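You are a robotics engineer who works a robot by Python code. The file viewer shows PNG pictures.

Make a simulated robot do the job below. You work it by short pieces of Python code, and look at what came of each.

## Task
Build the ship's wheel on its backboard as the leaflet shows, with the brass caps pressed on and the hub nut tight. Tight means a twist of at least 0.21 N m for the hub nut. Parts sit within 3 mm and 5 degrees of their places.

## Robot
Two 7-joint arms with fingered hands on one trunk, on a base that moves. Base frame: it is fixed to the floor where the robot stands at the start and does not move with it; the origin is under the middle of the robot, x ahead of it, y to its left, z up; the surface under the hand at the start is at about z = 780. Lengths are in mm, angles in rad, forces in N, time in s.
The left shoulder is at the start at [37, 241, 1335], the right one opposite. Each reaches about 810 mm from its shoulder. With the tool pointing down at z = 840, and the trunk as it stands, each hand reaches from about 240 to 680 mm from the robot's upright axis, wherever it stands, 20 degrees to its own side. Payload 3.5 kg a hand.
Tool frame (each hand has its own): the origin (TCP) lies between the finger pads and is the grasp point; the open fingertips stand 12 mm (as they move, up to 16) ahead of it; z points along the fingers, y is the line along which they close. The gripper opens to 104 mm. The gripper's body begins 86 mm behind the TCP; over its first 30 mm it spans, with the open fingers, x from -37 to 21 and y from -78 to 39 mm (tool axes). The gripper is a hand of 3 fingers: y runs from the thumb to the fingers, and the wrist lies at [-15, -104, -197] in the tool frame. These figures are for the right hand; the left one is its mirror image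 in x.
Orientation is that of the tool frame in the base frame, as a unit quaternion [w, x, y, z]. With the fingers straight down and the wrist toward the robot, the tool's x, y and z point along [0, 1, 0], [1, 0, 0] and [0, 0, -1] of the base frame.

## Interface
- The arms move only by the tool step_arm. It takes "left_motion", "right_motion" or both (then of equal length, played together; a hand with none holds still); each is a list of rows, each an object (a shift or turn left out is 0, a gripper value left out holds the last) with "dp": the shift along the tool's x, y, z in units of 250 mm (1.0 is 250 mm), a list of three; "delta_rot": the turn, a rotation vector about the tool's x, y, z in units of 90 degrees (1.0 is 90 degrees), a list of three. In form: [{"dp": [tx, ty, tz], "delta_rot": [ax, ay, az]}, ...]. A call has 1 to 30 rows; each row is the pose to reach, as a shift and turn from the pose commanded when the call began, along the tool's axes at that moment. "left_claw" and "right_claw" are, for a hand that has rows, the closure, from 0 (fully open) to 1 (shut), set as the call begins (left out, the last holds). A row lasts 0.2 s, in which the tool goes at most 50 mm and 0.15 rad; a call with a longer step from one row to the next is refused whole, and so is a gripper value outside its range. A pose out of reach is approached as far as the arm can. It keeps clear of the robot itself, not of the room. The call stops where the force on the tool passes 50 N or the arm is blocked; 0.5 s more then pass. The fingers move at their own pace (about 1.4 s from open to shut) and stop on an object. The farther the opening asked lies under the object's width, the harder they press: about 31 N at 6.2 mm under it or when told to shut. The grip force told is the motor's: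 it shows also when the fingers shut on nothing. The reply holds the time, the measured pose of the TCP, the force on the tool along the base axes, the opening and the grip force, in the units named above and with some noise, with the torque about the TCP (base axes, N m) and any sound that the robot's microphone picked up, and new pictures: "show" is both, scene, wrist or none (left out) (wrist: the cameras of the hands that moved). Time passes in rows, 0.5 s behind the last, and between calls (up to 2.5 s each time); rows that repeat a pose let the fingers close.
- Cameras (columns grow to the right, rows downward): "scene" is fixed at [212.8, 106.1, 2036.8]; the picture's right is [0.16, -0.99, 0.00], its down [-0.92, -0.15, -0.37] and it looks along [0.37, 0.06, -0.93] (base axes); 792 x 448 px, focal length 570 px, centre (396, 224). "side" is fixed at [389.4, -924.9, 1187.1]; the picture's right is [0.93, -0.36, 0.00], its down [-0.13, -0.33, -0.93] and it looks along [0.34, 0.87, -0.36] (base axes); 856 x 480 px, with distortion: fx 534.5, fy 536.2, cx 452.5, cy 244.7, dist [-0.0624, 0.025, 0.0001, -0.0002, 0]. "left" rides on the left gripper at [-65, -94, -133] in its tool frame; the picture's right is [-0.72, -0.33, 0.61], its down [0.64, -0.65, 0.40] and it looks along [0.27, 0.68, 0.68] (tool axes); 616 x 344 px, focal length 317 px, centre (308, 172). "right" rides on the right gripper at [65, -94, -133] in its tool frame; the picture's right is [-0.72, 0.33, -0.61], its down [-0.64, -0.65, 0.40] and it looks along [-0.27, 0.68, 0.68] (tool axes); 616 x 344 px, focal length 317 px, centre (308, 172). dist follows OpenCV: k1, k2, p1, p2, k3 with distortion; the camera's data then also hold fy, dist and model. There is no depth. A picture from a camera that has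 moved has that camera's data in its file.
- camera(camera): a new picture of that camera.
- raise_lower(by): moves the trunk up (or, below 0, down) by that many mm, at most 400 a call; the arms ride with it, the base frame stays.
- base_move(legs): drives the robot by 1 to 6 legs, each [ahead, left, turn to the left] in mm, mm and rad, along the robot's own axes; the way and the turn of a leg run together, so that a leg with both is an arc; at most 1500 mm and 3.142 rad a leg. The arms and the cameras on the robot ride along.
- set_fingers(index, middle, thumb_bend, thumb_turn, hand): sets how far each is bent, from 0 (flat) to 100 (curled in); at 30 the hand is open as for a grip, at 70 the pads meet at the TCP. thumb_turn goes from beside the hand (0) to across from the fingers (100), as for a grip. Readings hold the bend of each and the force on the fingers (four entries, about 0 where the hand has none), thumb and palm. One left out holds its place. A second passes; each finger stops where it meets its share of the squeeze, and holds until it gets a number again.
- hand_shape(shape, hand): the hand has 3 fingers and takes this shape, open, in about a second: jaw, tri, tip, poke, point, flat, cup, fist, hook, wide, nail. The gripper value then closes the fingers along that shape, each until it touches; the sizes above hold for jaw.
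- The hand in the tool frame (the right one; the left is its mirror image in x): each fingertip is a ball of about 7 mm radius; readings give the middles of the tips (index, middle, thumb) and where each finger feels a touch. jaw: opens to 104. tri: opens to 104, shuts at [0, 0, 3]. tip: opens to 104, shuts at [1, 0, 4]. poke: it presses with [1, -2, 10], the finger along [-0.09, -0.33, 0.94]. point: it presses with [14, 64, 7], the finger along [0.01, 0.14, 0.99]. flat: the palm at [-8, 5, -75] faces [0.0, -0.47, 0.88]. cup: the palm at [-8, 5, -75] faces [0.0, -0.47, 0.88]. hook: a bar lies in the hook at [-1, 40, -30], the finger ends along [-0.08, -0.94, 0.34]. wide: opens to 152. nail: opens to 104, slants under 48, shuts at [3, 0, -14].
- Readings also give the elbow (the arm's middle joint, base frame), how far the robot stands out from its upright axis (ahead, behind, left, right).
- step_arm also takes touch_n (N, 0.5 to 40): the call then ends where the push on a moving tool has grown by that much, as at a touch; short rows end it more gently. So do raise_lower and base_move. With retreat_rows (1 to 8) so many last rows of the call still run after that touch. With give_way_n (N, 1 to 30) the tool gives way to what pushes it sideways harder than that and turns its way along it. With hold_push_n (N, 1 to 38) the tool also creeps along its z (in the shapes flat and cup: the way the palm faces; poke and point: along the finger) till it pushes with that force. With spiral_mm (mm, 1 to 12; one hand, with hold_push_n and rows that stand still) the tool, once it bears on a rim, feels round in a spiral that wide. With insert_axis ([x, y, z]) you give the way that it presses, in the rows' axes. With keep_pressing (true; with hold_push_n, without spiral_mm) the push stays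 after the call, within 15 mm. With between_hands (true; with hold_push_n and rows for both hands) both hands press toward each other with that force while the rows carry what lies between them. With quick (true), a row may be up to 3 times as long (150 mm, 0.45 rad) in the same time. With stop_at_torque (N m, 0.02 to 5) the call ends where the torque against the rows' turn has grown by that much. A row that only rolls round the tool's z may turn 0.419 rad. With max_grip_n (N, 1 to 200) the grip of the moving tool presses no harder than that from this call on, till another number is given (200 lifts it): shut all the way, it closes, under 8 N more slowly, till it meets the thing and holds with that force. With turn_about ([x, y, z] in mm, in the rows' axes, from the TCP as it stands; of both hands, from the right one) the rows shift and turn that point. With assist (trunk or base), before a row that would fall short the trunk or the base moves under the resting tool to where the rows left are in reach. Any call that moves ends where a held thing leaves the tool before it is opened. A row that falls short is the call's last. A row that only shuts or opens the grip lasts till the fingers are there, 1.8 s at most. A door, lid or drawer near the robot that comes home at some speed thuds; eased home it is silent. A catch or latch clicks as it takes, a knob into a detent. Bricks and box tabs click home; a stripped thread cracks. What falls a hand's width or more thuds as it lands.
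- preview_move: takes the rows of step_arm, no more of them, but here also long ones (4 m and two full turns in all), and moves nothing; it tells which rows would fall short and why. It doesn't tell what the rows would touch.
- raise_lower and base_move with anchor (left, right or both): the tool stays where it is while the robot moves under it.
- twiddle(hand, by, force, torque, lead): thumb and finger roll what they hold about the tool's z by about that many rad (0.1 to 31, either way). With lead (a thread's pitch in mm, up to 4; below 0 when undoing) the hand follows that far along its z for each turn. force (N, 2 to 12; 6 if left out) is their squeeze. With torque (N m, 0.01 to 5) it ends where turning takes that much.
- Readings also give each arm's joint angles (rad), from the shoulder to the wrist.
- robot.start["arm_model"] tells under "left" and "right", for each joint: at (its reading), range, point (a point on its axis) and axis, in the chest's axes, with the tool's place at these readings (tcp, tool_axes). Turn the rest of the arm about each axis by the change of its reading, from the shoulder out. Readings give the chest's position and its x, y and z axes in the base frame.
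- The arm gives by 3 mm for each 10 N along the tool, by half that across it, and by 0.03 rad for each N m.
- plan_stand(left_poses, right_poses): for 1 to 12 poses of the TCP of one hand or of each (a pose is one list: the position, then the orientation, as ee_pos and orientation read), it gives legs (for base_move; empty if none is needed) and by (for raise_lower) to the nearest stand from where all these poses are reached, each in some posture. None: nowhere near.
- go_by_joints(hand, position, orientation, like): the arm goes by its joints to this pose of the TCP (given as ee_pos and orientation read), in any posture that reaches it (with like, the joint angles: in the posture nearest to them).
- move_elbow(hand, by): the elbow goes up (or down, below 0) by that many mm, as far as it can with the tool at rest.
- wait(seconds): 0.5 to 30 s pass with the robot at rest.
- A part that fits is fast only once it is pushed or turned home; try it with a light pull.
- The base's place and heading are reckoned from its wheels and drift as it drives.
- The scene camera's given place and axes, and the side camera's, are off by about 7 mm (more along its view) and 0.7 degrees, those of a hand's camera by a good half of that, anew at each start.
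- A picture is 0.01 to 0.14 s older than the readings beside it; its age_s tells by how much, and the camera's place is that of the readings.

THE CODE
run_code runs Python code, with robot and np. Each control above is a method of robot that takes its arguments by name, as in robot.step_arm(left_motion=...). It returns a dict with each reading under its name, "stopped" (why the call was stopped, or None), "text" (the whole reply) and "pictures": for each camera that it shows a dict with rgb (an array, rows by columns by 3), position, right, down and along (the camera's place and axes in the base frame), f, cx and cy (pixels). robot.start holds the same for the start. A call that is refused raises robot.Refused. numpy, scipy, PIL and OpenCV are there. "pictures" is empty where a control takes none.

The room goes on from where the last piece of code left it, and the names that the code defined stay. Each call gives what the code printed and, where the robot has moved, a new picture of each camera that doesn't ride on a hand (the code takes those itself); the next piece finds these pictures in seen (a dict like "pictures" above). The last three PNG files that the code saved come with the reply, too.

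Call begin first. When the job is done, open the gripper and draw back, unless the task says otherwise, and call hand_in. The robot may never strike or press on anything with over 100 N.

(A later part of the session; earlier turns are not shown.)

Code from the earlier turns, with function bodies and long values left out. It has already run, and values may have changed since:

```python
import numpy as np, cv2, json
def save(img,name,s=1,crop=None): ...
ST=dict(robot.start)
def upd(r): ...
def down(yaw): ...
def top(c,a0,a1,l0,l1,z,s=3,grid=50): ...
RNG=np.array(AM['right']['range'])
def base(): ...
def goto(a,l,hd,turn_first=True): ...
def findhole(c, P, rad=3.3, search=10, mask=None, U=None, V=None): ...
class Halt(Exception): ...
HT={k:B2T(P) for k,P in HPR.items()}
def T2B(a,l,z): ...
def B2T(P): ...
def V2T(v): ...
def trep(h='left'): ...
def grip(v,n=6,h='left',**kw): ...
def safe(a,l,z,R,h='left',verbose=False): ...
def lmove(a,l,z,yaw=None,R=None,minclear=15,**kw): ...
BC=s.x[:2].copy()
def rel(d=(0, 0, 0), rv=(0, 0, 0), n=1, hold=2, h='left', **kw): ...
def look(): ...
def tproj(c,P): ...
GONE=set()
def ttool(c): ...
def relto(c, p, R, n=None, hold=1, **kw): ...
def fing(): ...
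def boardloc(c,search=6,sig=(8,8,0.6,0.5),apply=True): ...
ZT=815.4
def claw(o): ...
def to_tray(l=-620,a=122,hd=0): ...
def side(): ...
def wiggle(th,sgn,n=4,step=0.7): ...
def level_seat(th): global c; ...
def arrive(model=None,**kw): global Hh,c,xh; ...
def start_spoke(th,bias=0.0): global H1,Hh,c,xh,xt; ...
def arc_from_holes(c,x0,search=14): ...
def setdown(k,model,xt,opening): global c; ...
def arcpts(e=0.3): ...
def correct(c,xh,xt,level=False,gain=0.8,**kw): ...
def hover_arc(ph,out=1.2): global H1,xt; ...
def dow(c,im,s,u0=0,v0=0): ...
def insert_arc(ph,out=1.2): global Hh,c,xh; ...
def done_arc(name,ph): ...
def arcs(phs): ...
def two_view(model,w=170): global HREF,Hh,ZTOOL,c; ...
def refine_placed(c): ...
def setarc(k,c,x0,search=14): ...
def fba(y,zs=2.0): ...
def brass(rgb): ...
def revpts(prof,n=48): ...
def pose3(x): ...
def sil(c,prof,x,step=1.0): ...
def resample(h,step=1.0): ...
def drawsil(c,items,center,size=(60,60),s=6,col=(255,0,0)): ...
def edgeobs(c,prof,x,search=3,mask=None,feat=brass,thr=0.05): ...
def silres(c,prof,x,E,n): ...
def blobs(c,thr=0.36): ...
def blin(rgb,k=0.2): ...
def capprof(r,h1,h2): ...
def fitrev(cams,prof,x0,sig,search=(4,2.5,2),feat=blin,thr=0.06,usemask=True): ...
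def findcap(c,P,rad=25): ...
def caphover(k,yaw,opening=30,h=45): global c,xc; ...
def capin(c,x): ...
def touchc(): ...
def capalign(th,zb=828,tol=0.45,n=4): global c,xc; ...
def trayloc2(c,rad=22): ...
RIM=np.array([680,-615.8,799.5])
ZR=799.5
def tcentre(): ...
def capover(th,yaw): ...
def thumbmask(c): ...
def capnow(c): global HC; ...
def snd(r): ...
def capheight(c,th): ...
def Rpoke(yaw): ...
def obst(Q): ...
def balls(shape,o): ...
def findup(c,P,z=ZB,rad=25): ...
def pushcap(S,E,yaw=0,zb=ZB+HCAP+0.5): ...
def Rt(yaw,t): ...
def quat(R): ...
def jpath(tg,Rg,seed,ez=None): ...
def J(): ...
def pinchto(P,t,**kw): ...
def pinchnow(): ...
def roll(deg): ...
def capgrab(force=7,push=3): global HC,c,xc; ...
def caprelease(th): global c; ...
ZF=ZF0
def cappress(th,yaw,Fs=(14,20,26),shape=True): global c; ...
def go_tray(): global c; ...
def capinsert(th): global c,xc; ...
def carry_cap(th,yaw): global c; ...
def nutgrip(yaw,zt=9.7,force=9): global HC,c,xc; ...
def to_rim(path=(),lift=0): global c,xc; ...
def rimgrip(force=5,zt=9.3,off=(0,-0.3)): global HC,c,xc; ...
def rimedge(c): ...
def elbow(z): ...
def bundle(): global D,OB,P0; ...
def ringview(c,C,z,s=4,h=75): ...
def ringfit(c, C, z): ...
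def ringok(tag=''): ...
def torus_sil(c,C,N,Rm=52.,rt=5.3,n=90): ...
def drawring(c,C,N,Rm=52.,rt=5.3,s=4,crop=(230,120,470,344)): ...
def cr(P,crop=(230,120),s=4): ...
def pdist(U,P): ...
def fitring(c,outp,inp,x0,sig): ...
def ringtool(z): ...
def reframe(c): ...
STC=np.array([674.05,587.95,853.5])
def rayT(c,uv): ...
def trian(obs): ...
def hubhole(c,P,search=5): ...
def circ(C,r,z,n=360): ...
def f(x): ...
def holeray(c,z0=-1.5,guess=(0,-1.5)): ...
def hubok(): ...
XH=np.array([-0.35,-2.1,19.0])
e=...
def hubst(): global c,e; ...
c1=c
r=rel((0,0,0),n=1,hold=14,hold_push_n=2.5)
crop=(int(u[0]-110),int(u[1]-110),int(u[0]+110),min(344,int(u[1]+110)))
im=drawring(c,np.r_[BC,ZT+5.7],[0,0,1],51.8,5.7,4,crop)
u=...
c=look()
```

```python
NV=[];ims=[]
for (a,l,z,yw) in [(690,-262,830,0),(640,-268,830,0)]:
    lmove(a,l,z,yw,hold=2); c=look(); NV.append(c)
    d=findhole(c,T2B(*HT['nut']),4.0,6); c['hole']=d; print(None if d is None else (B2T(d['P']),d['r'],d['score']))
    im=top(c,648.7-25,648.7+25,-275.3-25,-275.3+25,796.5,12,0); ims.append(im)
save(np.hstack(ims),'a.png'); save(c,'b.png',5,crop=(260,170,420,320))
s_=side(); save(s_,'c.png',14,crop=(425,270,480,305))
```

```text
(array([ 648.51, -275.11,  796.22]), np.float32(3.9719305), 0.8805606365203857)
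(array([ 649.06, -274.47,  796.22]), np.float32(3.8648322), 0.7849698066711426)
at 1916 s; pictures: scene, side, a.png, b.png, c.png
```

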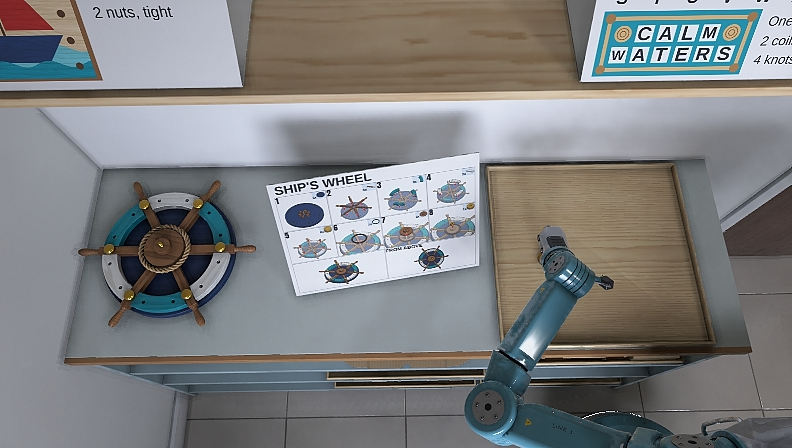

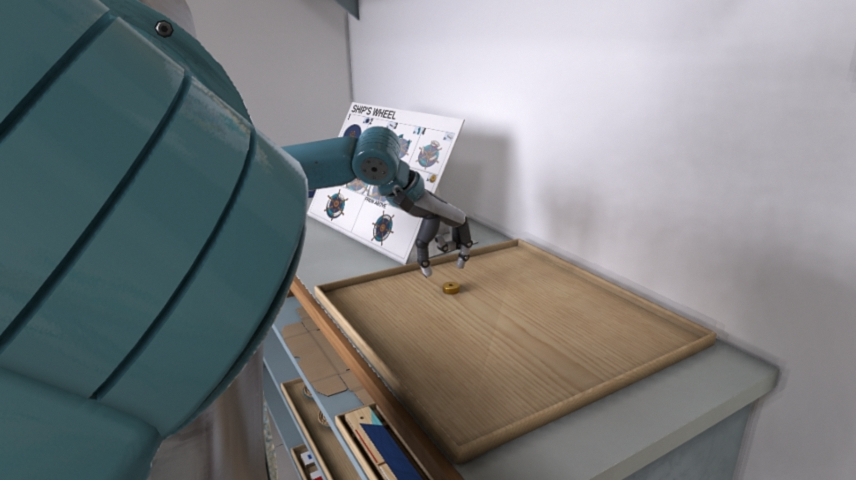

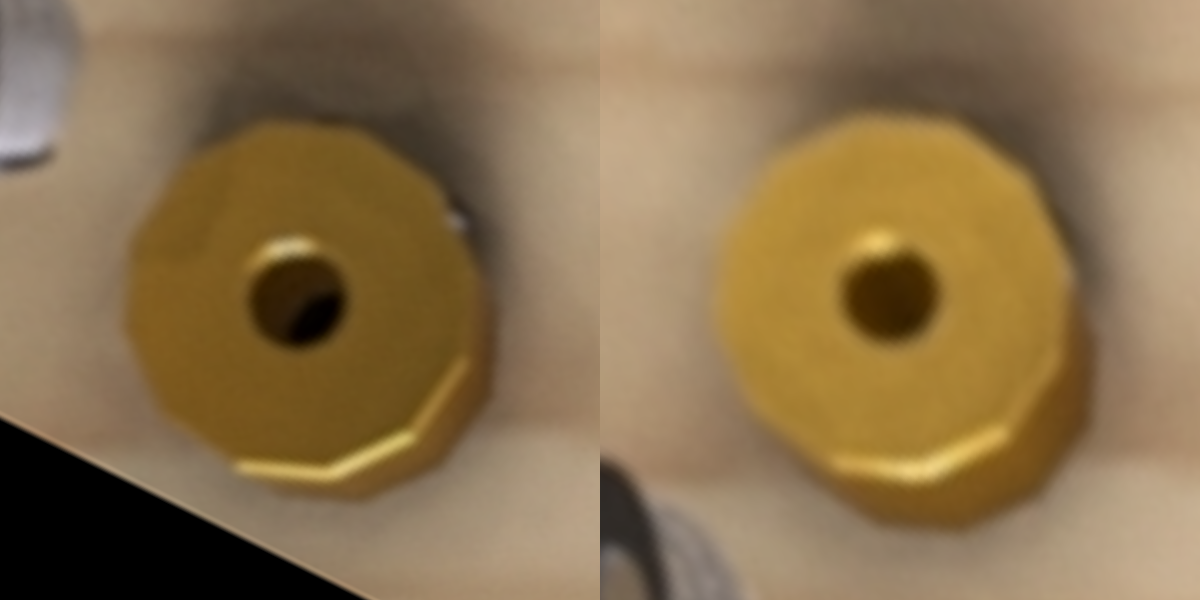

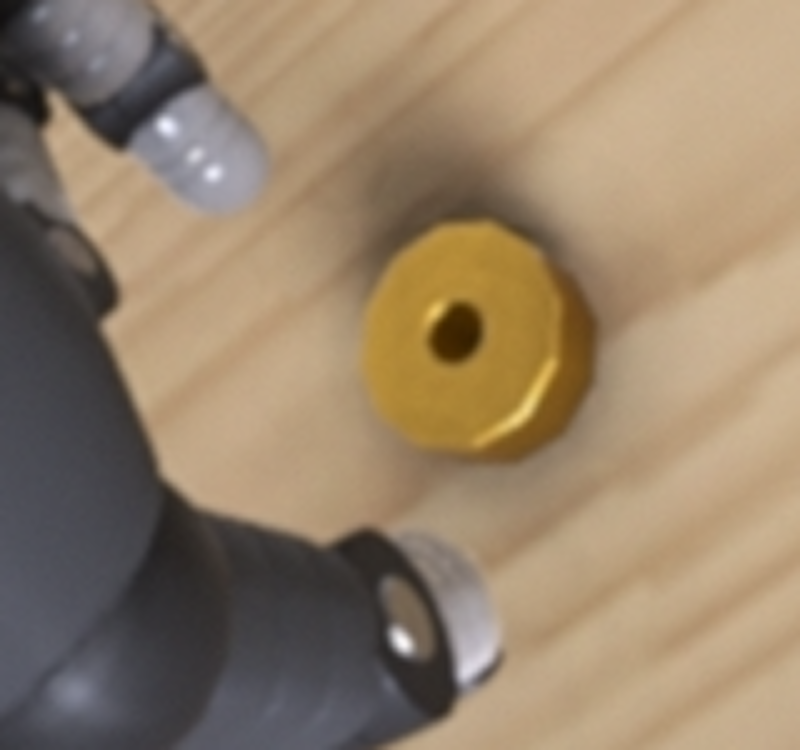

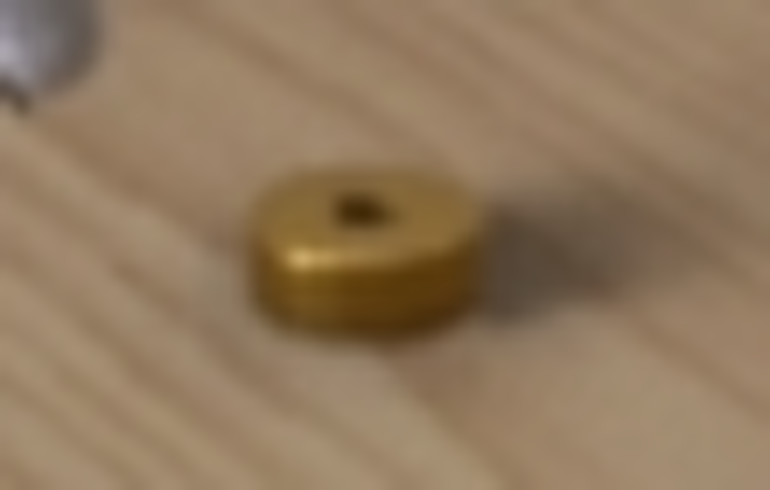

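```python
for c_ in NV: c_['m2']=thumbmask(c_)
for rn in (14.5,14.8,15.1):
  for hn in (11,12,13):
    NUT=[(rn-0.6,0),(rn,0.6),(rn,hn-0.6),(rn-0.6,hn)]
    o=[]
    for c_ in NV:
        x,ne,rms=fitrev(c_,NUT,[648.7,-275,ZF],(4,4,0.002,0.01,0.01)); 
        hp=B2T(findhole(c_,T2B(x[0],x[1],ZF+hn-0.7),4.0,4)['P'])
        o.append((x[:2].round(1),ne,round(rms,2),(hp-x[:3])[:2].round(1)))
    print(rn,hn,o)
```

```text
14.5 11 [(array([ 649., -275.]), 185, 0.47, array([-0.4, -0. ])), (array([ 649.4, -274.4]), 147, 0.44, array([-0.2,  0.1]))]
14.5 12 [(array([ 648.8, -275.2]), 185, 0.59, array([-0.5, -0.1])), (array([ 649.2, -274.6]), 149, 0.57, array([-0.5, -0.1]))]
14.5 13 [(array([ 648.7, -275.3]), 187, 0.79, array([-0.7, -0.3])), (array([ 649. , -274.7]), 150, 0.78, array([-1. , -0.4]))]
14.8 11 [(array([ 649.1, -275.1]), 184, 0.72, array([-0.4,  0. ])), (array([ 649.5, -274.4]), 145, 0.57, array([-0.3,  0.1]))]
14.8 12 [(array([ 649. , -275.3]), 180, 0.9, array([-0.7, -0.1])), (array([ 649.3, -274.6]), 143, 0.77, array([-0.7, -0.2]))]
14.8 13 [(array([ 649.2, -275. ]), 146, 0.94, array([-1.2, -0.7])), (array([ 649.5, -274.4]), 120, 0.86, array([-1.5, -0.7]))]
15.1 11 [(array([ 649.4, -275.4]), 156, 0.92, array([-0.8,  0.4])), (array([ 649.6, -274.4]), 133, 0.75, array([-0.3,  0. ]))]
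15.1 12 [(array([ 649.7, -275.2]), 107, 0.74, array([-1.4, -0.1])), (array([ 649.7, -274.3]), 115, 0.91, array([-1.1, -0.4]))]
15.1 13 [(array([ 649.8, -275. ]), 92, 0.68, array([-1.8, -0.6])), (array([ 650.1, -274.1]), 84, 0.67, array([-2. , -0.9]))]
at 1916 s; pictures: none, as the robot has not moved
```

```python
NUT=[(13.8,0),(14.4,0.6),(14.4,10.4),(13.8,11)]
NOFF=np.array([0,-1.2,0])
def nutfit(c,x0,zs=0.002):
    c['m2']=thumbmask(c);return fitrev(c,NUT,x0[:3],(4,4,zs,0.01,0.01))
Rn=down(-5.6)
xn,ne,rms=nutfit(c,[649,-275,ZF])
grip(claw(41),2); c=look()
relto(c,np.r_[xn[:2],812]-Rn@NOFF,Rn,hold=2)
for it in range(3):
    c=look(); xn,ne,rms=nutfit(c,xn); h=capin(c,xn); print('in tool',h,ne,round(rms,2))
    p,R=ttool(c); e=R@((h-NOFF)*[1,1,0])
    if it==0: rel((e[0]*.85,e[1]*.85,802-p[2]),n=3,hold=2); continue
    if np.linalg.norm(e)<0.7 or it==2: break
    rel(e*[0.85,0.85,0],hold=2)
r=rel((0,0,0),n=1,hold=6,hold_push_n=3); fing(); print(ST['left_touch']); trep()
c=look(); xn,ne,rms=nutfit(c,xn); print('in tool',capin(c,xn),ne,round(rms,2))
save(drawsil(c,[(NUT,xn)],(320,235),(110,120),6),'a.png')
```

```text
in tool [-0.68 -1.38 26.  ] 124 0.33
in tool [ 0.57 -1.8  16.31] 118 0.39
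in tool [-0.05 -0.06 17.28] 129 0.38
tips [[-0.2, 27.3, 4.7], [9.3, -4.3, -46.6], [0.2, -27.8, 3.4]] ff [1.5, 0.0, 0.0, 0.0, 2.9, 0.0] open 40.8 grip 0.0
[[-2.6, 29.1, 11.9], None, [-3.6, -31.8, 11.8]]
p [ 649.98 -273.73  797.5 ] yaw -5.8 z [-0.  0. -1.] F [-0.96  0.73  4.8 ] T [-0.04  0.04  0.02] open 40.8 grip 0.0 elb [ 304. -113.  985.]
in tool [-0.58 -0.87 12.14] 126 0.36
at 1921 s; pictures: scene, side, a.png
```

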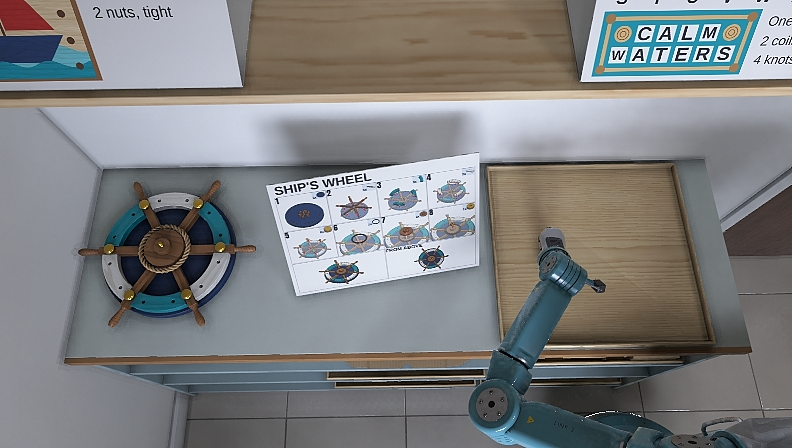

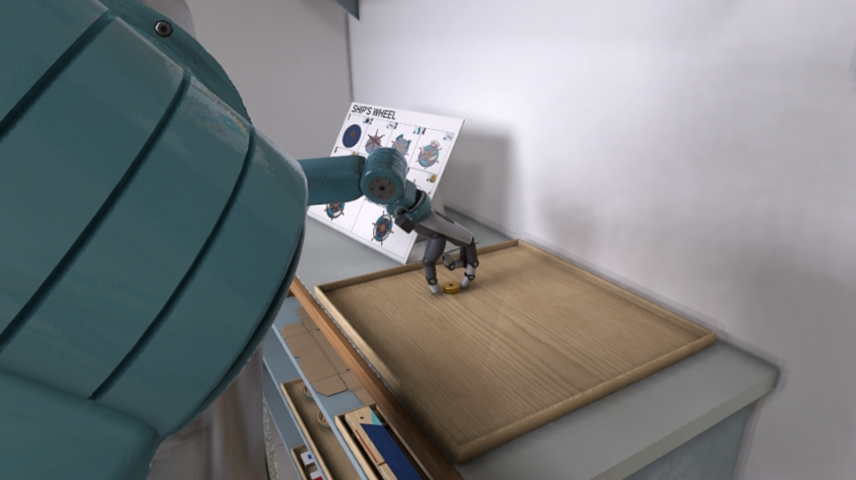

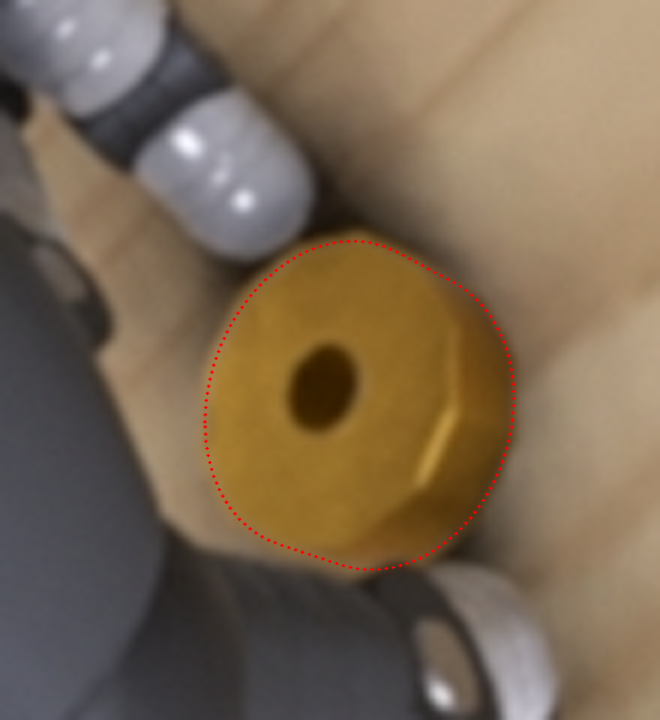

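```python
grip(1.0,7,max_grip_n=6,hold_push_n=2); fing(); print(ST['left_touch']); trep()
c1=look(); x1,ne,rms=nutfit(c1,xn); HN=capin(c1,x1); print('held',HN,ne,round(rms,2))
rel((0,0,4),n=2,hold=0); r=rel((0,0,6),n=2,hold=3); fing(); print(ST['left_touch'],snd(r))
def nutnow(c,sig=(1.5,1.5,0.7,0.05,0.05)):
    global HN
    p,R=ttool(c);c['m2']=thumbmask(c);x,ne,rms=fitrev(c,NUT,p+R@HN,sig);return x,ne,rms
ims=[drawsil(c1,[(NUT,x1)],(320,235),(100,110),4)]
for k in range(2):
    c=look(); x2,ne,rms=nutnow(c); print('lifted',capin(c,x2),x2[3:],ne,round(rms,2),ST['left_touch'],ST['left_finger forces'])
    p,R=ttool(c); ims.append(drawsil(c,[(NUT,np.r_[p+R@HN,0,0])],(320,235),(100,110),4))
    if k==0: upd(robot.wait(seconds=6))
save(np.hstack(ims),'a.png')
s_=side(); save(s_,'c.png',12,crop=(420,255,485,305))
```

```text
tips [[0.2, 19.3, 4.1], [8.8, -3.6, -53.4], [-0.5, -19.4, 2.7]] ff [6.6, 0.0, 0.0, 0.0, 5.4, 0.0] open 25.5 grip 6.1
[[-0.9, 16.7, 5.1], None, [1.1, -13.5, 3.0]]
p [ 650.1  -274.06  797.7 ] yaw -5.9 z [-0.    0.01 -1.  ] F [ 0.69 -0.57  1.1 ] T [ 0.   -0.03 -0.03] open 25.5 grip 6.1 elb [ 304. -113.  985.]
held [-0.   -0.33 12.29] 101 0.48
tips [[0.2, 19.3, 4.1], [9.0, -3.2, -57.9], [-0.5, -19.4, 2.7]] ff [5.2, 0.0, 0.0, 0.0, 5.2, 0.1] open 26.1 grip 5.9
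[[-0.3, 14.3, 4.7], None, [0.9, -14.5, 2.7]] []
lifted [ 0.22 -0.21 12.77] [0. 0.] 103 0.42 [[-0.3, 14.3, 4.7], None, [0.9, -14.5, 2.7]] [5.2, 0.0, 0.0, 0.0, 5.2, 0.1]
lifted [-0.14 -0.25 12.79] [0. 0.] 104 0.43 [[-1.0, 15.5, 3.6], None, [0.3, -13.0, 2.8]] [5.6, 0.0, 0.0, 0.0, 5.5, 0.0]
at 1931 s; pictures: scene, side, a.png, c.png
```

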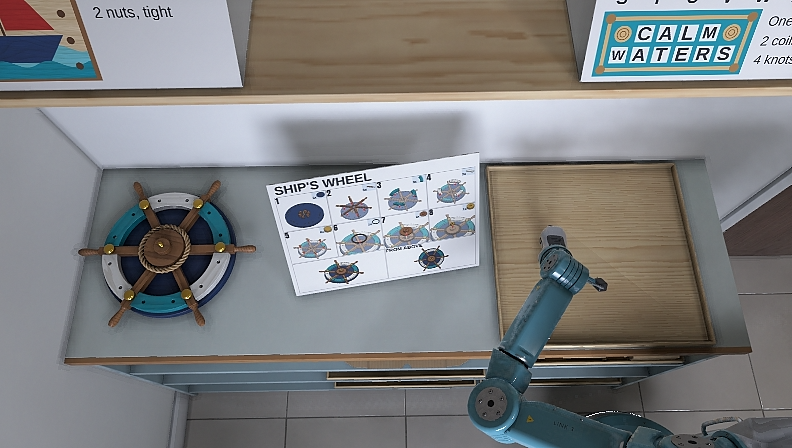

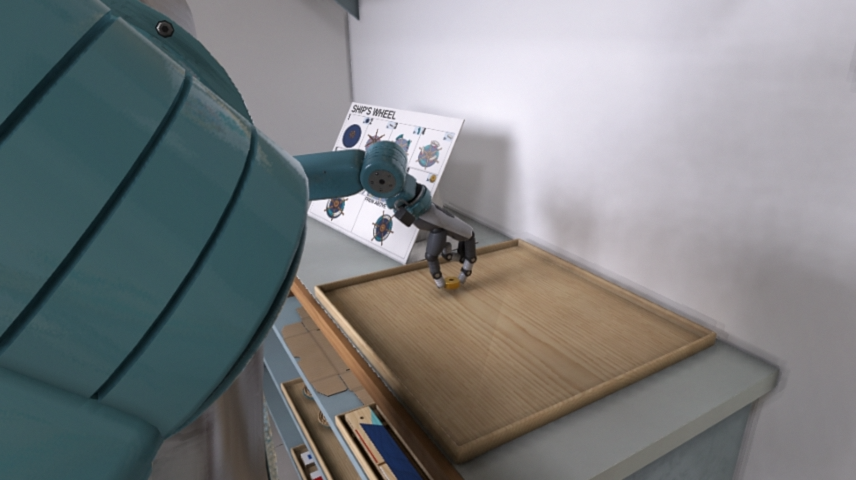

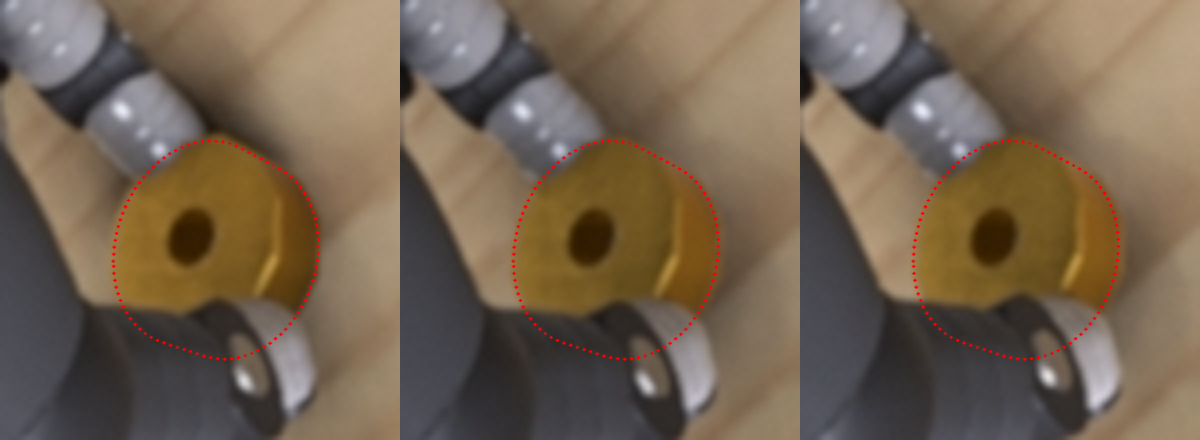

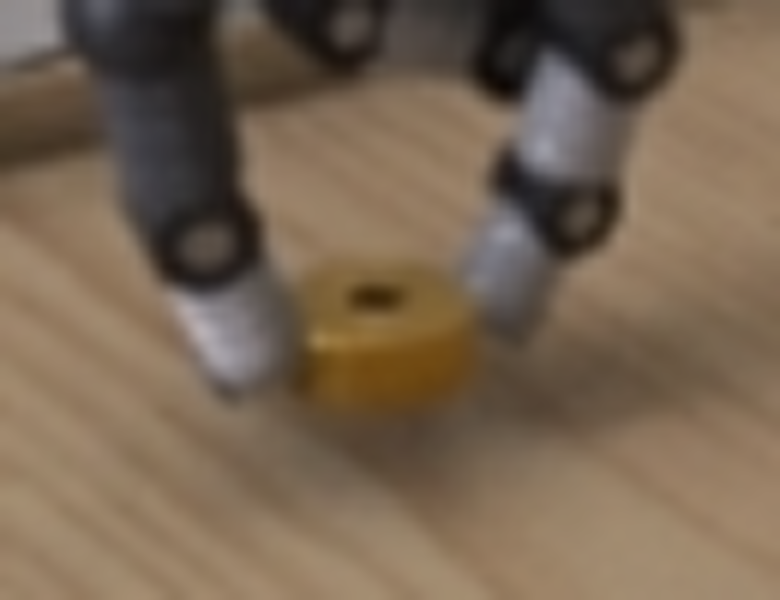

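```python
def nuthole(c):
    p,R=ttool(c);P=p+R@(HN-[0,0,10.5]);d=findhole(c,T2B(*P),4.0,3);return d['uv']
print(nuthole(c1),nuthole(c))
for k in range(4):
    upd(robot.wait(seconds=3)); c=look(); print(nuthole(c),ST['left_fingertips'][0],ST['left_fingertips'][2],ST['left_touch'],ST['left_finger forces'])
print(RIM,ZR)
```

```text
[317.23 238.7 ] [317.94 238.84]
[317.95 238.84] [0.2, 19.3, 4.1] [-0.5, -19.4, 2.7] [[-1.6, 15.4, 3.4], None, [0.2, -12.0, 2.7]] [5.6, 0.1, 0.0, 0.0, 5.6, 0.0]
[317.94 238.82] [0.2, 19.3, 4.1] [-0.5, -19.4, 2.7] [[-1.2, 14.3, 4.4], None, [-0.2, -13.4, 3.1]] [5.6, 0.0, 0.0, 0.0, 5.7, 0.0]
[317.94 238.83] [0.2, 19.3, 4.1] [-0.5, -19.4, 2.7] [[-0.5, 15.6, 4.5], None, [-0.4, -12.3, 3.0]] [5.6, 0.1, 0.0, 0.0, 5.7, 0.0]
[317.94 238.84] [0.2, 19.3, 4.1] [-0.5, -19.4, 2.7] [[-1.1, 14.9, 4.4], None, [-0.2, -12.2, 3.6]] [5.6, 0.1, 0.0, 0.1, 5.6, 0.0]
[ 610.   -615.74  799.5 ] 799.5
at 1943 s; pictures: scene, side
```

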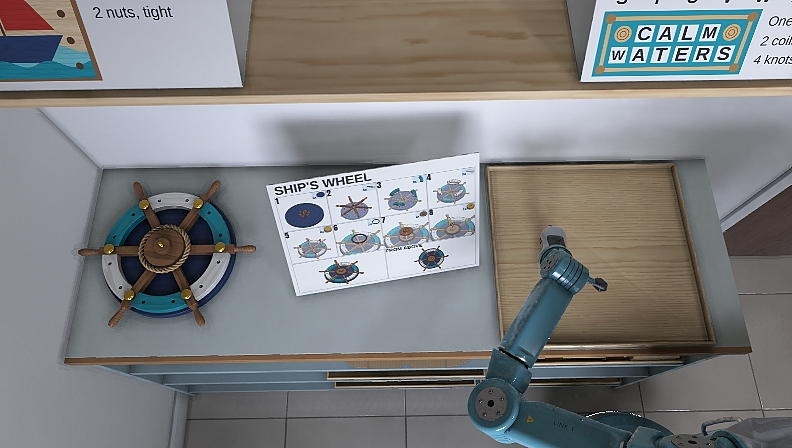

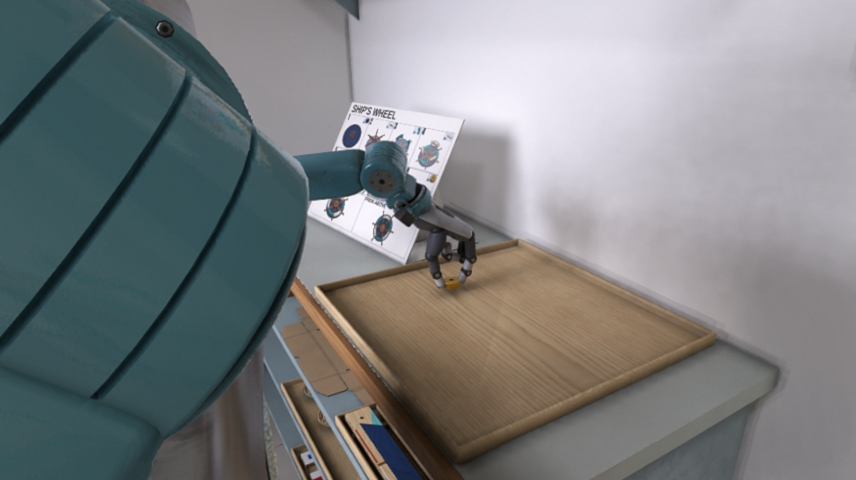

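```python
u0=nuthole(c)
rel((0,-60,5),n=2,hold=1); rel((-40,30,0),n=2,hold=1); rel((0,0,30),n=1,hold=1); rel((0,0,-25),n=1,hold=2)
c=look(); print(nuthole(c)-u0,ST['left_touch'],ST['left_finger forces'])
def nutok():
    global c
    c=look(); d=nuthole(c)-u0; print('nut shift px',d,ST['left_touch'],ST['left_opening'])
    if np.abs(d).max()>2.5: raise Halt('nut moved')
nutok()
b=base(); lmove(590,b[1]+270,880,0,step=20); lmove(565,b[1]+270,930,0,step=20,hold=1); nutok(); print(J(),base())
```

```text
[-0.4  -0.31] [[-1.5, 14.4, 4.2], None, [0.3, -12.2, 3.1]] [5.1, 0.0, 0.0, 0.1, 5.1, 0.1]
nut shift px [-0.41 -0.31] [[-1.5, 14.4, 4.2], None, [0.3, -12.2, 3.1]] 22.8
nut shift px [ 0.47 -0.52] [[-0.2, 15.3, 3.5], None, [0.9, -14.0, 2.8]] 24.1
[ 0.71  1.04 -0.46  2.4   0.81 -1.61  0.91] [ 304.  -93. 1021.]
None [ 119.7  -586.32   -0.02]
at 1949 s; pictures: scene, side
```

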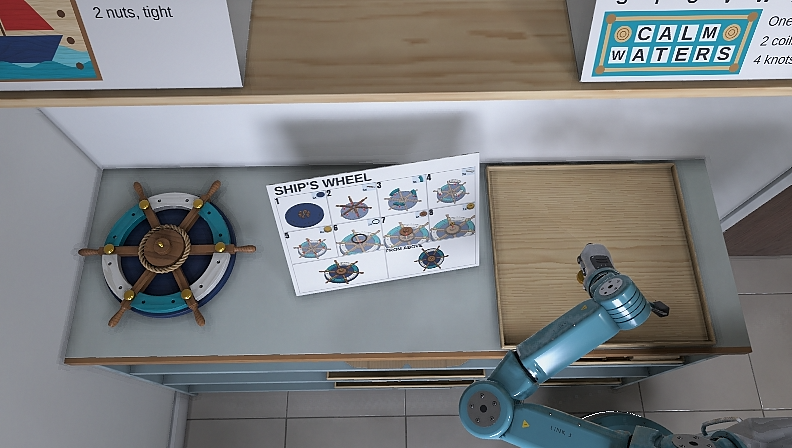

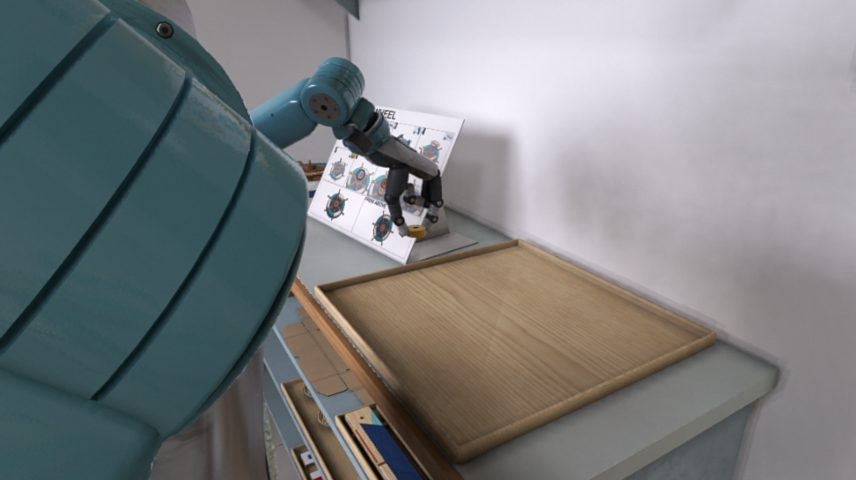

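```python
GONE.add('nut') if isinstance(GONE,set) else GONE.append('nut')
goto(125,132,0,turn_first=False); nutok()
lmove(630,480,910,0,step=25); print(J())
lmove(660,590,890,0,step=25,hold=2); nutok(); print(J())
y=boardloc(c,16); c=look(); y=boardloc(c,4); print(ttool(c)); x2,ne,rms=nutnow(c); print(capin(c,x2),x2[3:],ne,rms)
save(c,'a.png',2); print(ST["left joints allow a turn about the tool's z of"])
```

```text
base [122.12 145.96   0.03] None 
nut shift px [ 0.57 -0.08] [[-0.6, 14.9, 3.8], None, [-0.1, -13.0, 3.7]] 24.8
[ 0.67  1.1  -0.41  2.1   0.86 -1.37  0.67] [ 299.  646. 1029.]
None
nut shift px [ 0.96 -0.18] [[-0.7, 14.4, 3.7], None, [0.1, -13.0, 3.3]] 24.8
[ 0.6   1.19 -0.34  1.75  1.04 -1.13  0.33] [ 285.  657. 1048.]
None
boardloc ['T10', 'T11', 'W30', 'W31', 'W21'] y [2.84 3.44 0.43 0.26] res [0.2 0.1 0.3 0.1 0.1]
boardloc ['T10', 'T11', 'W30', 'W31', 'W21'] y [-0.   -0.    0.43  0.  ] res [0.2 0.1 0.3 0.1 0.1]
(array([657.75, 585.23, 890.5 ]), array([[ 0.,  1., -0.],
       [ 1., -0.,  0.],
       [ 0., -0., -1.]]))
[-0.23 -0.53 13.11] [0.   0.01] 94 0.5442206493959965
[1.745, -2.967]
at 1956 s; pictures: scene, side, a.png
```

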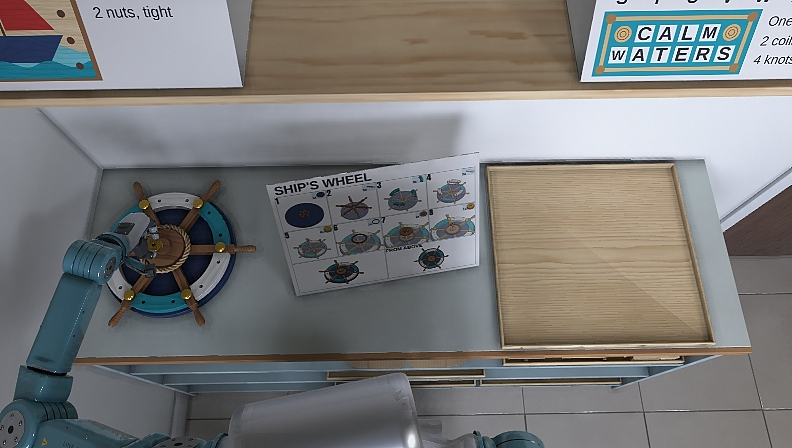

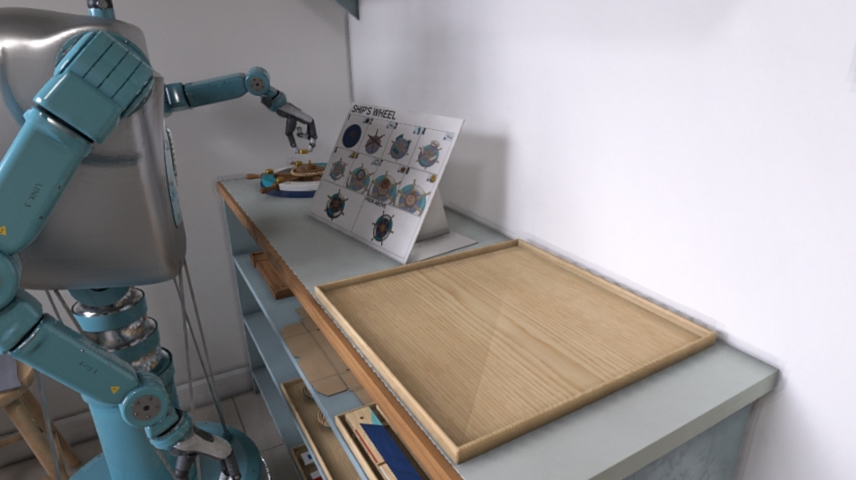

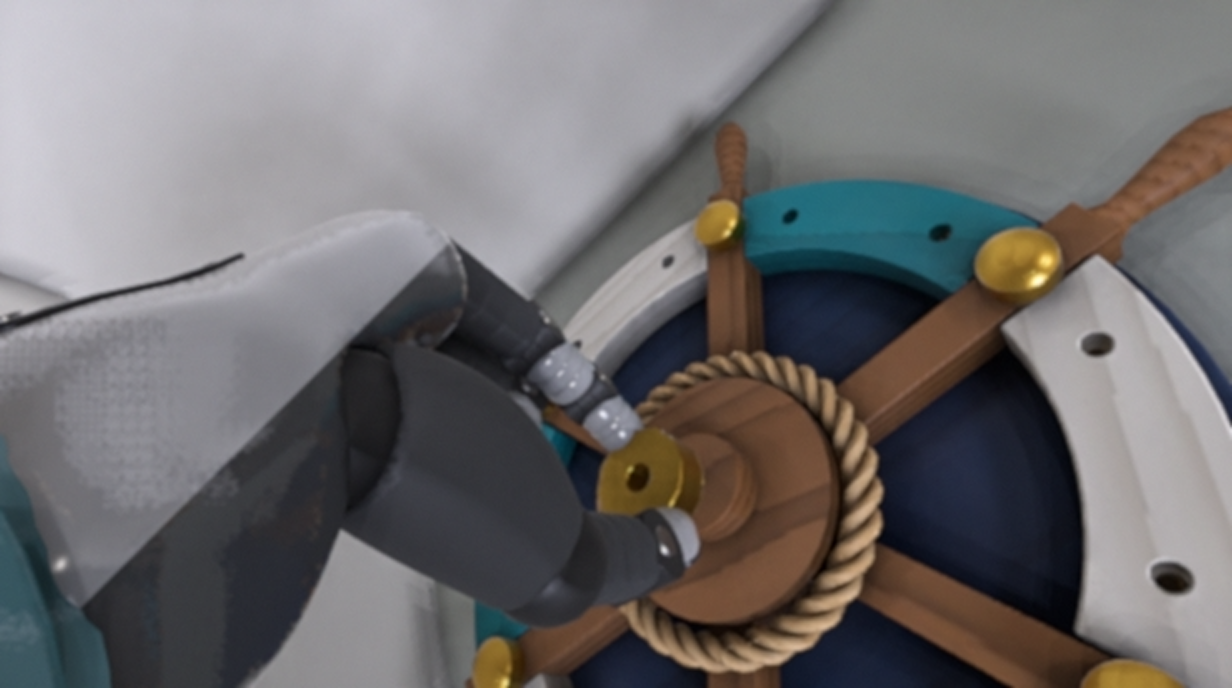

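```python
for yw in (70,55,40,25,0,-25,-50,-70,-90,-110):
    print(yw,safe(674,588,862,down(yw)))
print(RNG.T); print(base())
```

```text
70 (True, 'table', 130, array([ 0.85,  0.77, -0.49,  1.61,  0.28, -1.86,  1.42]))
55 (True, 'lwall', 129, array([ 0.78,  0.87, -0.48,  1.7 ,  0.38, -1.7 ,  1.25]))
40 (True, 'lwall', 110, array([ 0.72,  0.96, -0.45,  1.74,  0.51, -1.51,  1.06]))
25 (True, 'lwall', 96, array([ 0.67,  1.04, -0.42,  1.74,  0.66, -1.32,  0.82]))
0 (True, 'lwall', 84, array([ 0.63,  1.11, -0.38,  1.65,  1.  , -1.09,  0.28]))
-25 (True, 'lwall', 87, array([ 0.72,  1.09, -0.41,  1.45,  1.38, -1.1 , -0.39]))
-50 (True, 'lwall', 57, array([ 0.92,  0.99, -0.46,  1.16,  1.57, -1.35, -1.  ]))
-70 (True, 'lwall', 44, array([ 1.12,  0.87, -0.55,  0.86,  1.58, -1.59, -1.43]))
-90 (True, 'lwall', 43, array([ 1.43,  0.67, -0.71,  0.3 ,  1.46, -1.79, -1.97]))
-110 (False, 'lwall', 64, array([ 1.39,  0.67, -0.59,  0.45,  1.26, -1.99, -2.17]))
[[-1.15 -0.4  -2.57  0.03 -2.86 -2.01 -3.  ]
 [ 2.97  2.57  2.57  2.51  2.86  2.01  3.  ]]
[117.35 145.46  -0.23]
at 1956 s; pictures: none, as the robot has not moved
```

```python
HN=np.array([-0.3,-0.6,12.7])
Rn=down(45)
lmove(*(np.r_[STC[:2],866]-Rn@HN),R=Rn,step=20,rstep=0.1,hold=2)
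for k in range(5):
    c=look(); boardloc(c,5); p,R=ttool(c)
    hp=capin(c,B2T(findhole(c,T2B(*(p+R@(HN-[0,0,10.4]))),4.0,3)['P']))
    x2,ne,rms=nutnow(c,(1.5,1.5,0.002,0.02,0.02))
    e=np.r_[STC[:2],856.5]-(p+R@HN); print('err',e,'hole',hp,'fit',capin(c,x2),ne,round(rms,2),'z axis',R[:,2])
    if np.linalg.norm(e[:2])<0.4 and abs(e[2])<1.5 or k==4: break
    rel(e*[0.9,0.9,1 if abs(e[2])>1.2 else 0],hold=2)
save(c,'a.png',2); print(J())
```

```text
boardloc ['T10', 'T21', 'W20', 'W21'] y [-1.43 -0.44  0.02  0.01] res [0.  0.1 0.4 0.2]
err [-0.98 -0.07 -9.11] hole [-0.39 -1.38  2.3 ] fit [-0.22 -1.89 12.7 ] 82 0.51 z axis [ 0.  0. -1.]
boardloc ['T10', 'T21', 'W20', 'W21'] y [-0.04  0.02  0.05  0.04] res [0.  0.1 0.4 0.1]
err [0.39 0.28 0.71] hole [-0.41 -1.39  2.3 ] fit [-0.31 -1.83 12.7 ] 93 0.48 z axis [-0.  0. -1.]
boardloc ['T10', 'T21', 'W20', 'W21'] y [0.7  0.11 0.71 0.  ] res [0.1 0.2 0.4 0.1]
err [-0.69 -0.64  0.93] hole [-0.4  -1.38  2.3 ] fit [-0.35 -1.85 12.7 ] 94 0.49 z axis [ 0.  0. -1.]
boardloc ['T10', 'T21', 'W20', 'W21'] y [-0.58  0.07  0.07  0.06] res [0.  0.1 0.4 0.1]
err [0.33 0.38 0.17] hole [-0.4  -1.38  2.3 ] fit [-0.25 -1.88 12.7 ] 95 0.5 z axis [ 0.  0. -1.]
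boardloc ['T10', 'T21', 'W20', 'W21'] y [ 0.57 -0.18  0.37 -0.03] res [0.1 0.2 0.5 0.1]
err [ 0.34 -0.26  0.3 ] hole [-0.79 -1.07  2.3 ] fit [-0.76 -1.51 12.7 ] 92 0.48 z axis [-0.  0. -1.]
[ 0.74  0.93 -0.44  1.74  0.47 -1.59  1.11] [ 333.  614. 1003.]
None
at 1961 s; pictures: scene, side, a.png
```

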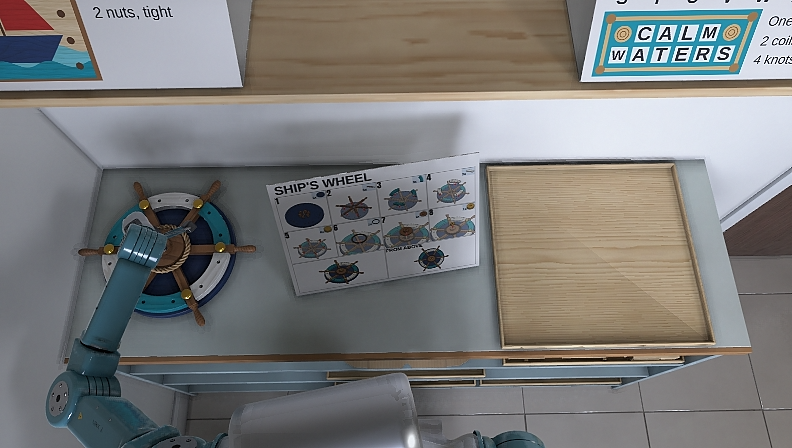

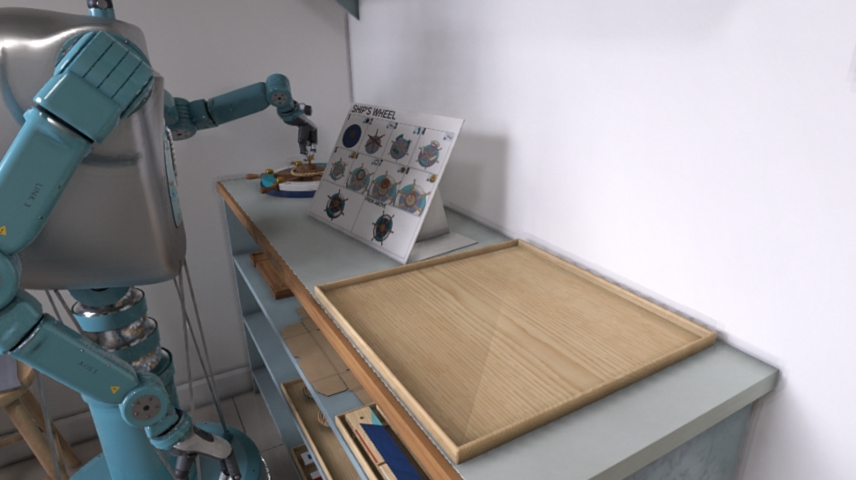

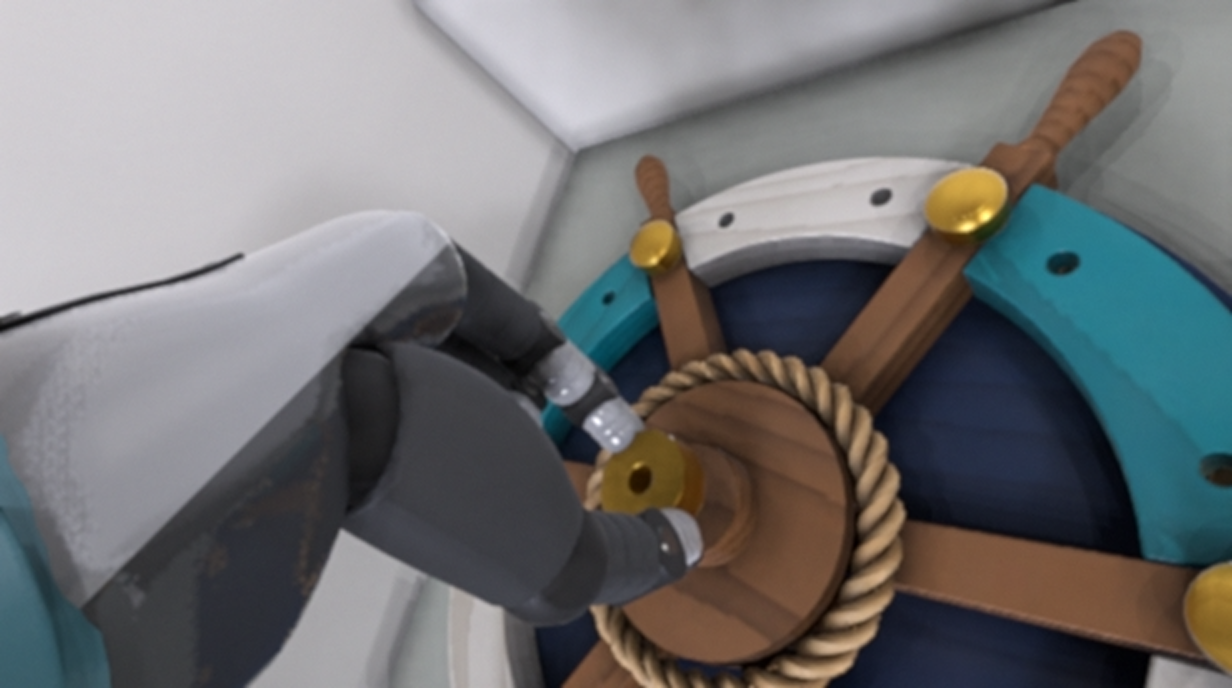

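```python
HN=np.array([-0.7,-1.15,12.7])
def nutst(tag=''):
    global c,e,hp
    c=look(); boardloc(c,4); p,R=ttool(c)
    d=findhole(c,T2B(*(p+R@(HN-[0,0,10.4]))),4.0,3); hp=None if d is None else capin(c,B2T(d['P']))
    e=STC-(p+R@HN); print(tag,'bottom z %.1f'%(p+R@HN)[2],'err',e[:2],'hole',hp,'F',V2T(ST['left_wrist_force']),'T',V2T(ST['left_torque']),'yaw %.1f'%np.degrees(np.arctan2(R[1,1],R[0,1])),ST['left_touch'])
nutst(); rel((e[0]*.8,e[1]*.8,-0.8),hold=2); nutst()
c1=c
r=rel((0,0,0),n=1,hold=7,hold_push_n=2.5); print(snd(r)); nutst(); fing()
save(np.hstack([c1['rgb'][180:300,270:390],c['rgb'][180:300,270:390]]),'a.png',6)
```

```text
boardloc ['T10', 'T21', 'W20', 'W21'] y [ 0.01  0.02  0.36 -0.01] res [0.1 0.2 0.5 0.1]
 bottom z 856.2 err [0.46 0.43] hole [-0.78 -1.09  2.3 ] F [-0.25  0.26 -0.5 ] T [-0.01  0.03 -0.01] yaw 44.8 [[-0.5, 13.8, 3.9], None, [-0.9, -14.4, 3.0]]
boardloc ['T10', 'T21', 'W20', 'W21'] y [-0.27 -0.14  0.15  0.03] res [0.  0.2 0.4 0.1]
 bottom z 854.9 err [0.36 0.46] hole [-0.9  -0.91  2.3 ] F [-0.8   0.09 -0.4 ] T [-0.03 -0.03 -0.01] yaw 44.8 [[-0.4, 14.5, 3.8], None, [-0.5, -14.4, 3.1]]
[]
boardloc ['T10', 'T21', 'W20', 'W21'] y [-0.27  0.22  0.12 -0.05] res [0.  0.2 0.5 0.1]
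 bottom z 846.8 err [-0.47 -0.08] hole [-0.68 -0.92  2.3 ] F [-0.19  0.05 -0.6 ] T [ 0.01 -0.05 -0.04] yaw 44.7 [[-0.8, 13.5, 3.8], None, [-0.9, -13.8, 3.3]]
tips [[-1.6, 19.1, 3.1], [9.0, -3.2, -57.9], [-0.9, -20.2, 3.4]] ff [5.0, 0.1, 0.1, 0.0, 5.4, 0.1] open 25.5 grip 5.9
at 1964 s; pictures: scene, side, a.png
```

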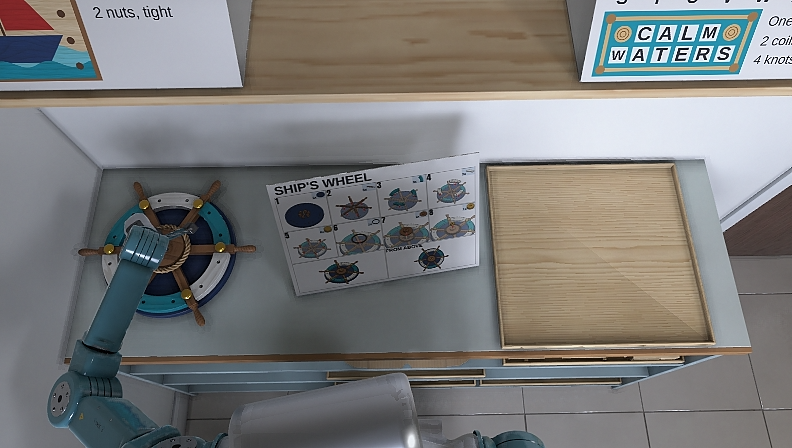

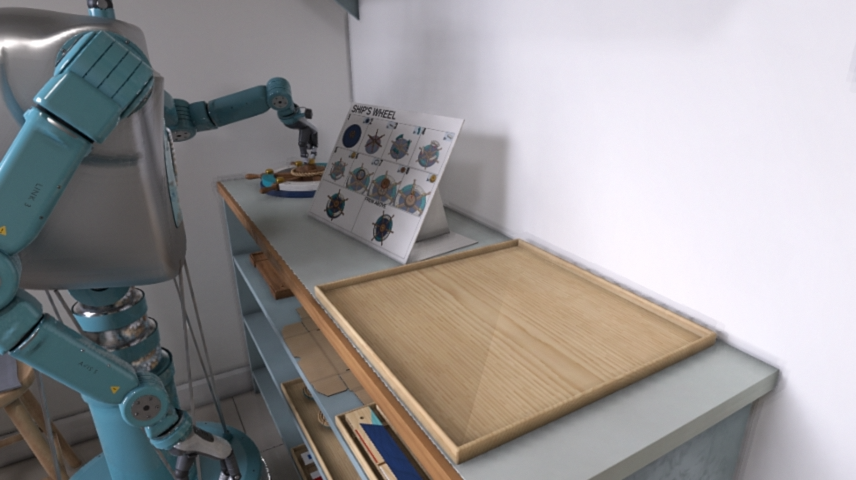

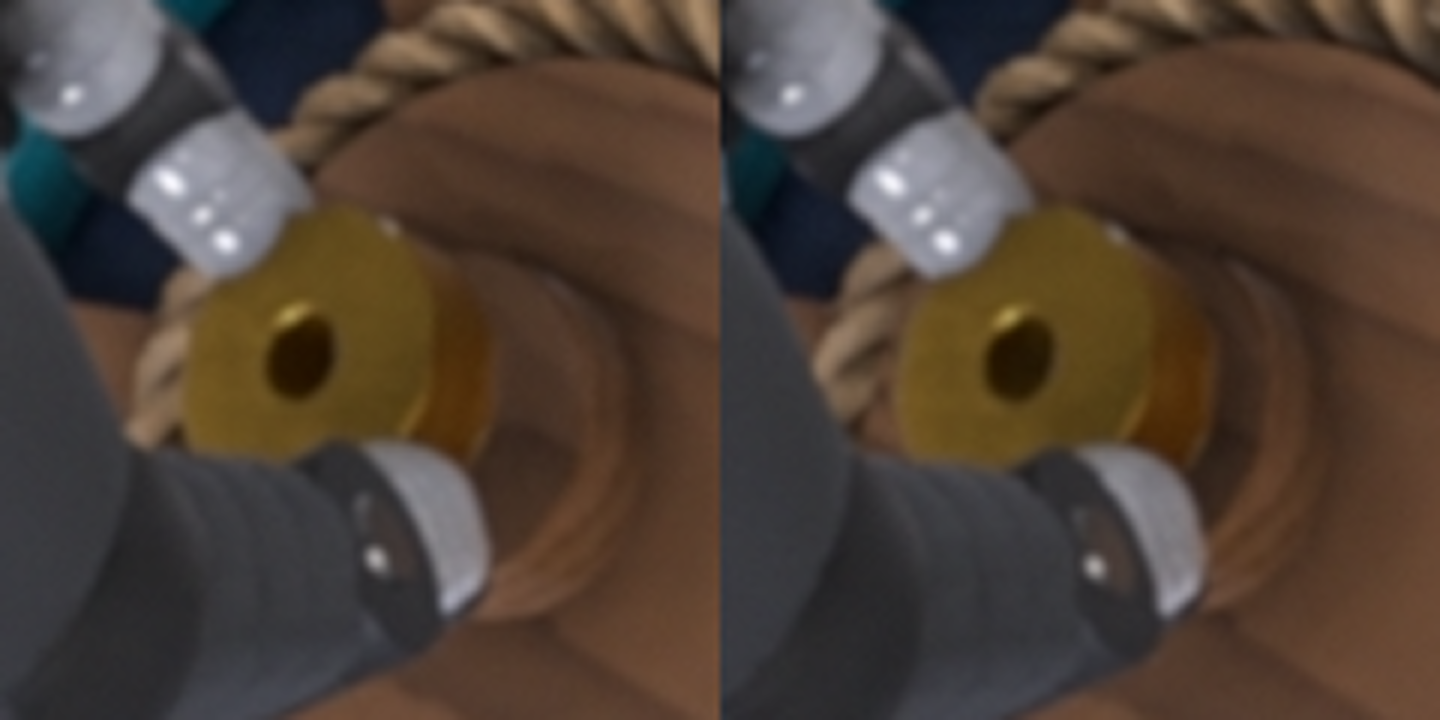

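```python
r=rel((e[0]*.5,e[1]*.5,0),n=1,hold=8,hold_push_n=2.5); print(snd(r)); nutst(); fing()
save(c['rgb'][180:300,270:390],'a.png',6)
```

```text
[]
boardloc ['T10', 'T21', 'W20', 'W21'] y [ 0.03 -0.05  0.13 -0.01] res [0.  0.2 0.6 0.1]
 bottom z 846.3 err [-0.21 -0.07] hole [-0.54 -0.42  2.3 ] F [0.33 0.54 0.7 ] T [ 0.02 -0.01  0.03] yaw 44.8 [[-1.9, 13.4, 3.8], None, [-1.1, -14.0, 3.5]]
tips [[-1.6, 19.1, 3.1], [9.0, -3.2, -57.9], [-0.9, -20.2, 3.4]] ff [6.0, 0.0, 0.0, 0.1, 5.3, 0.0] open 26.1 grip 6.8
at 1966 s; pictures: scene, side, a.png
```

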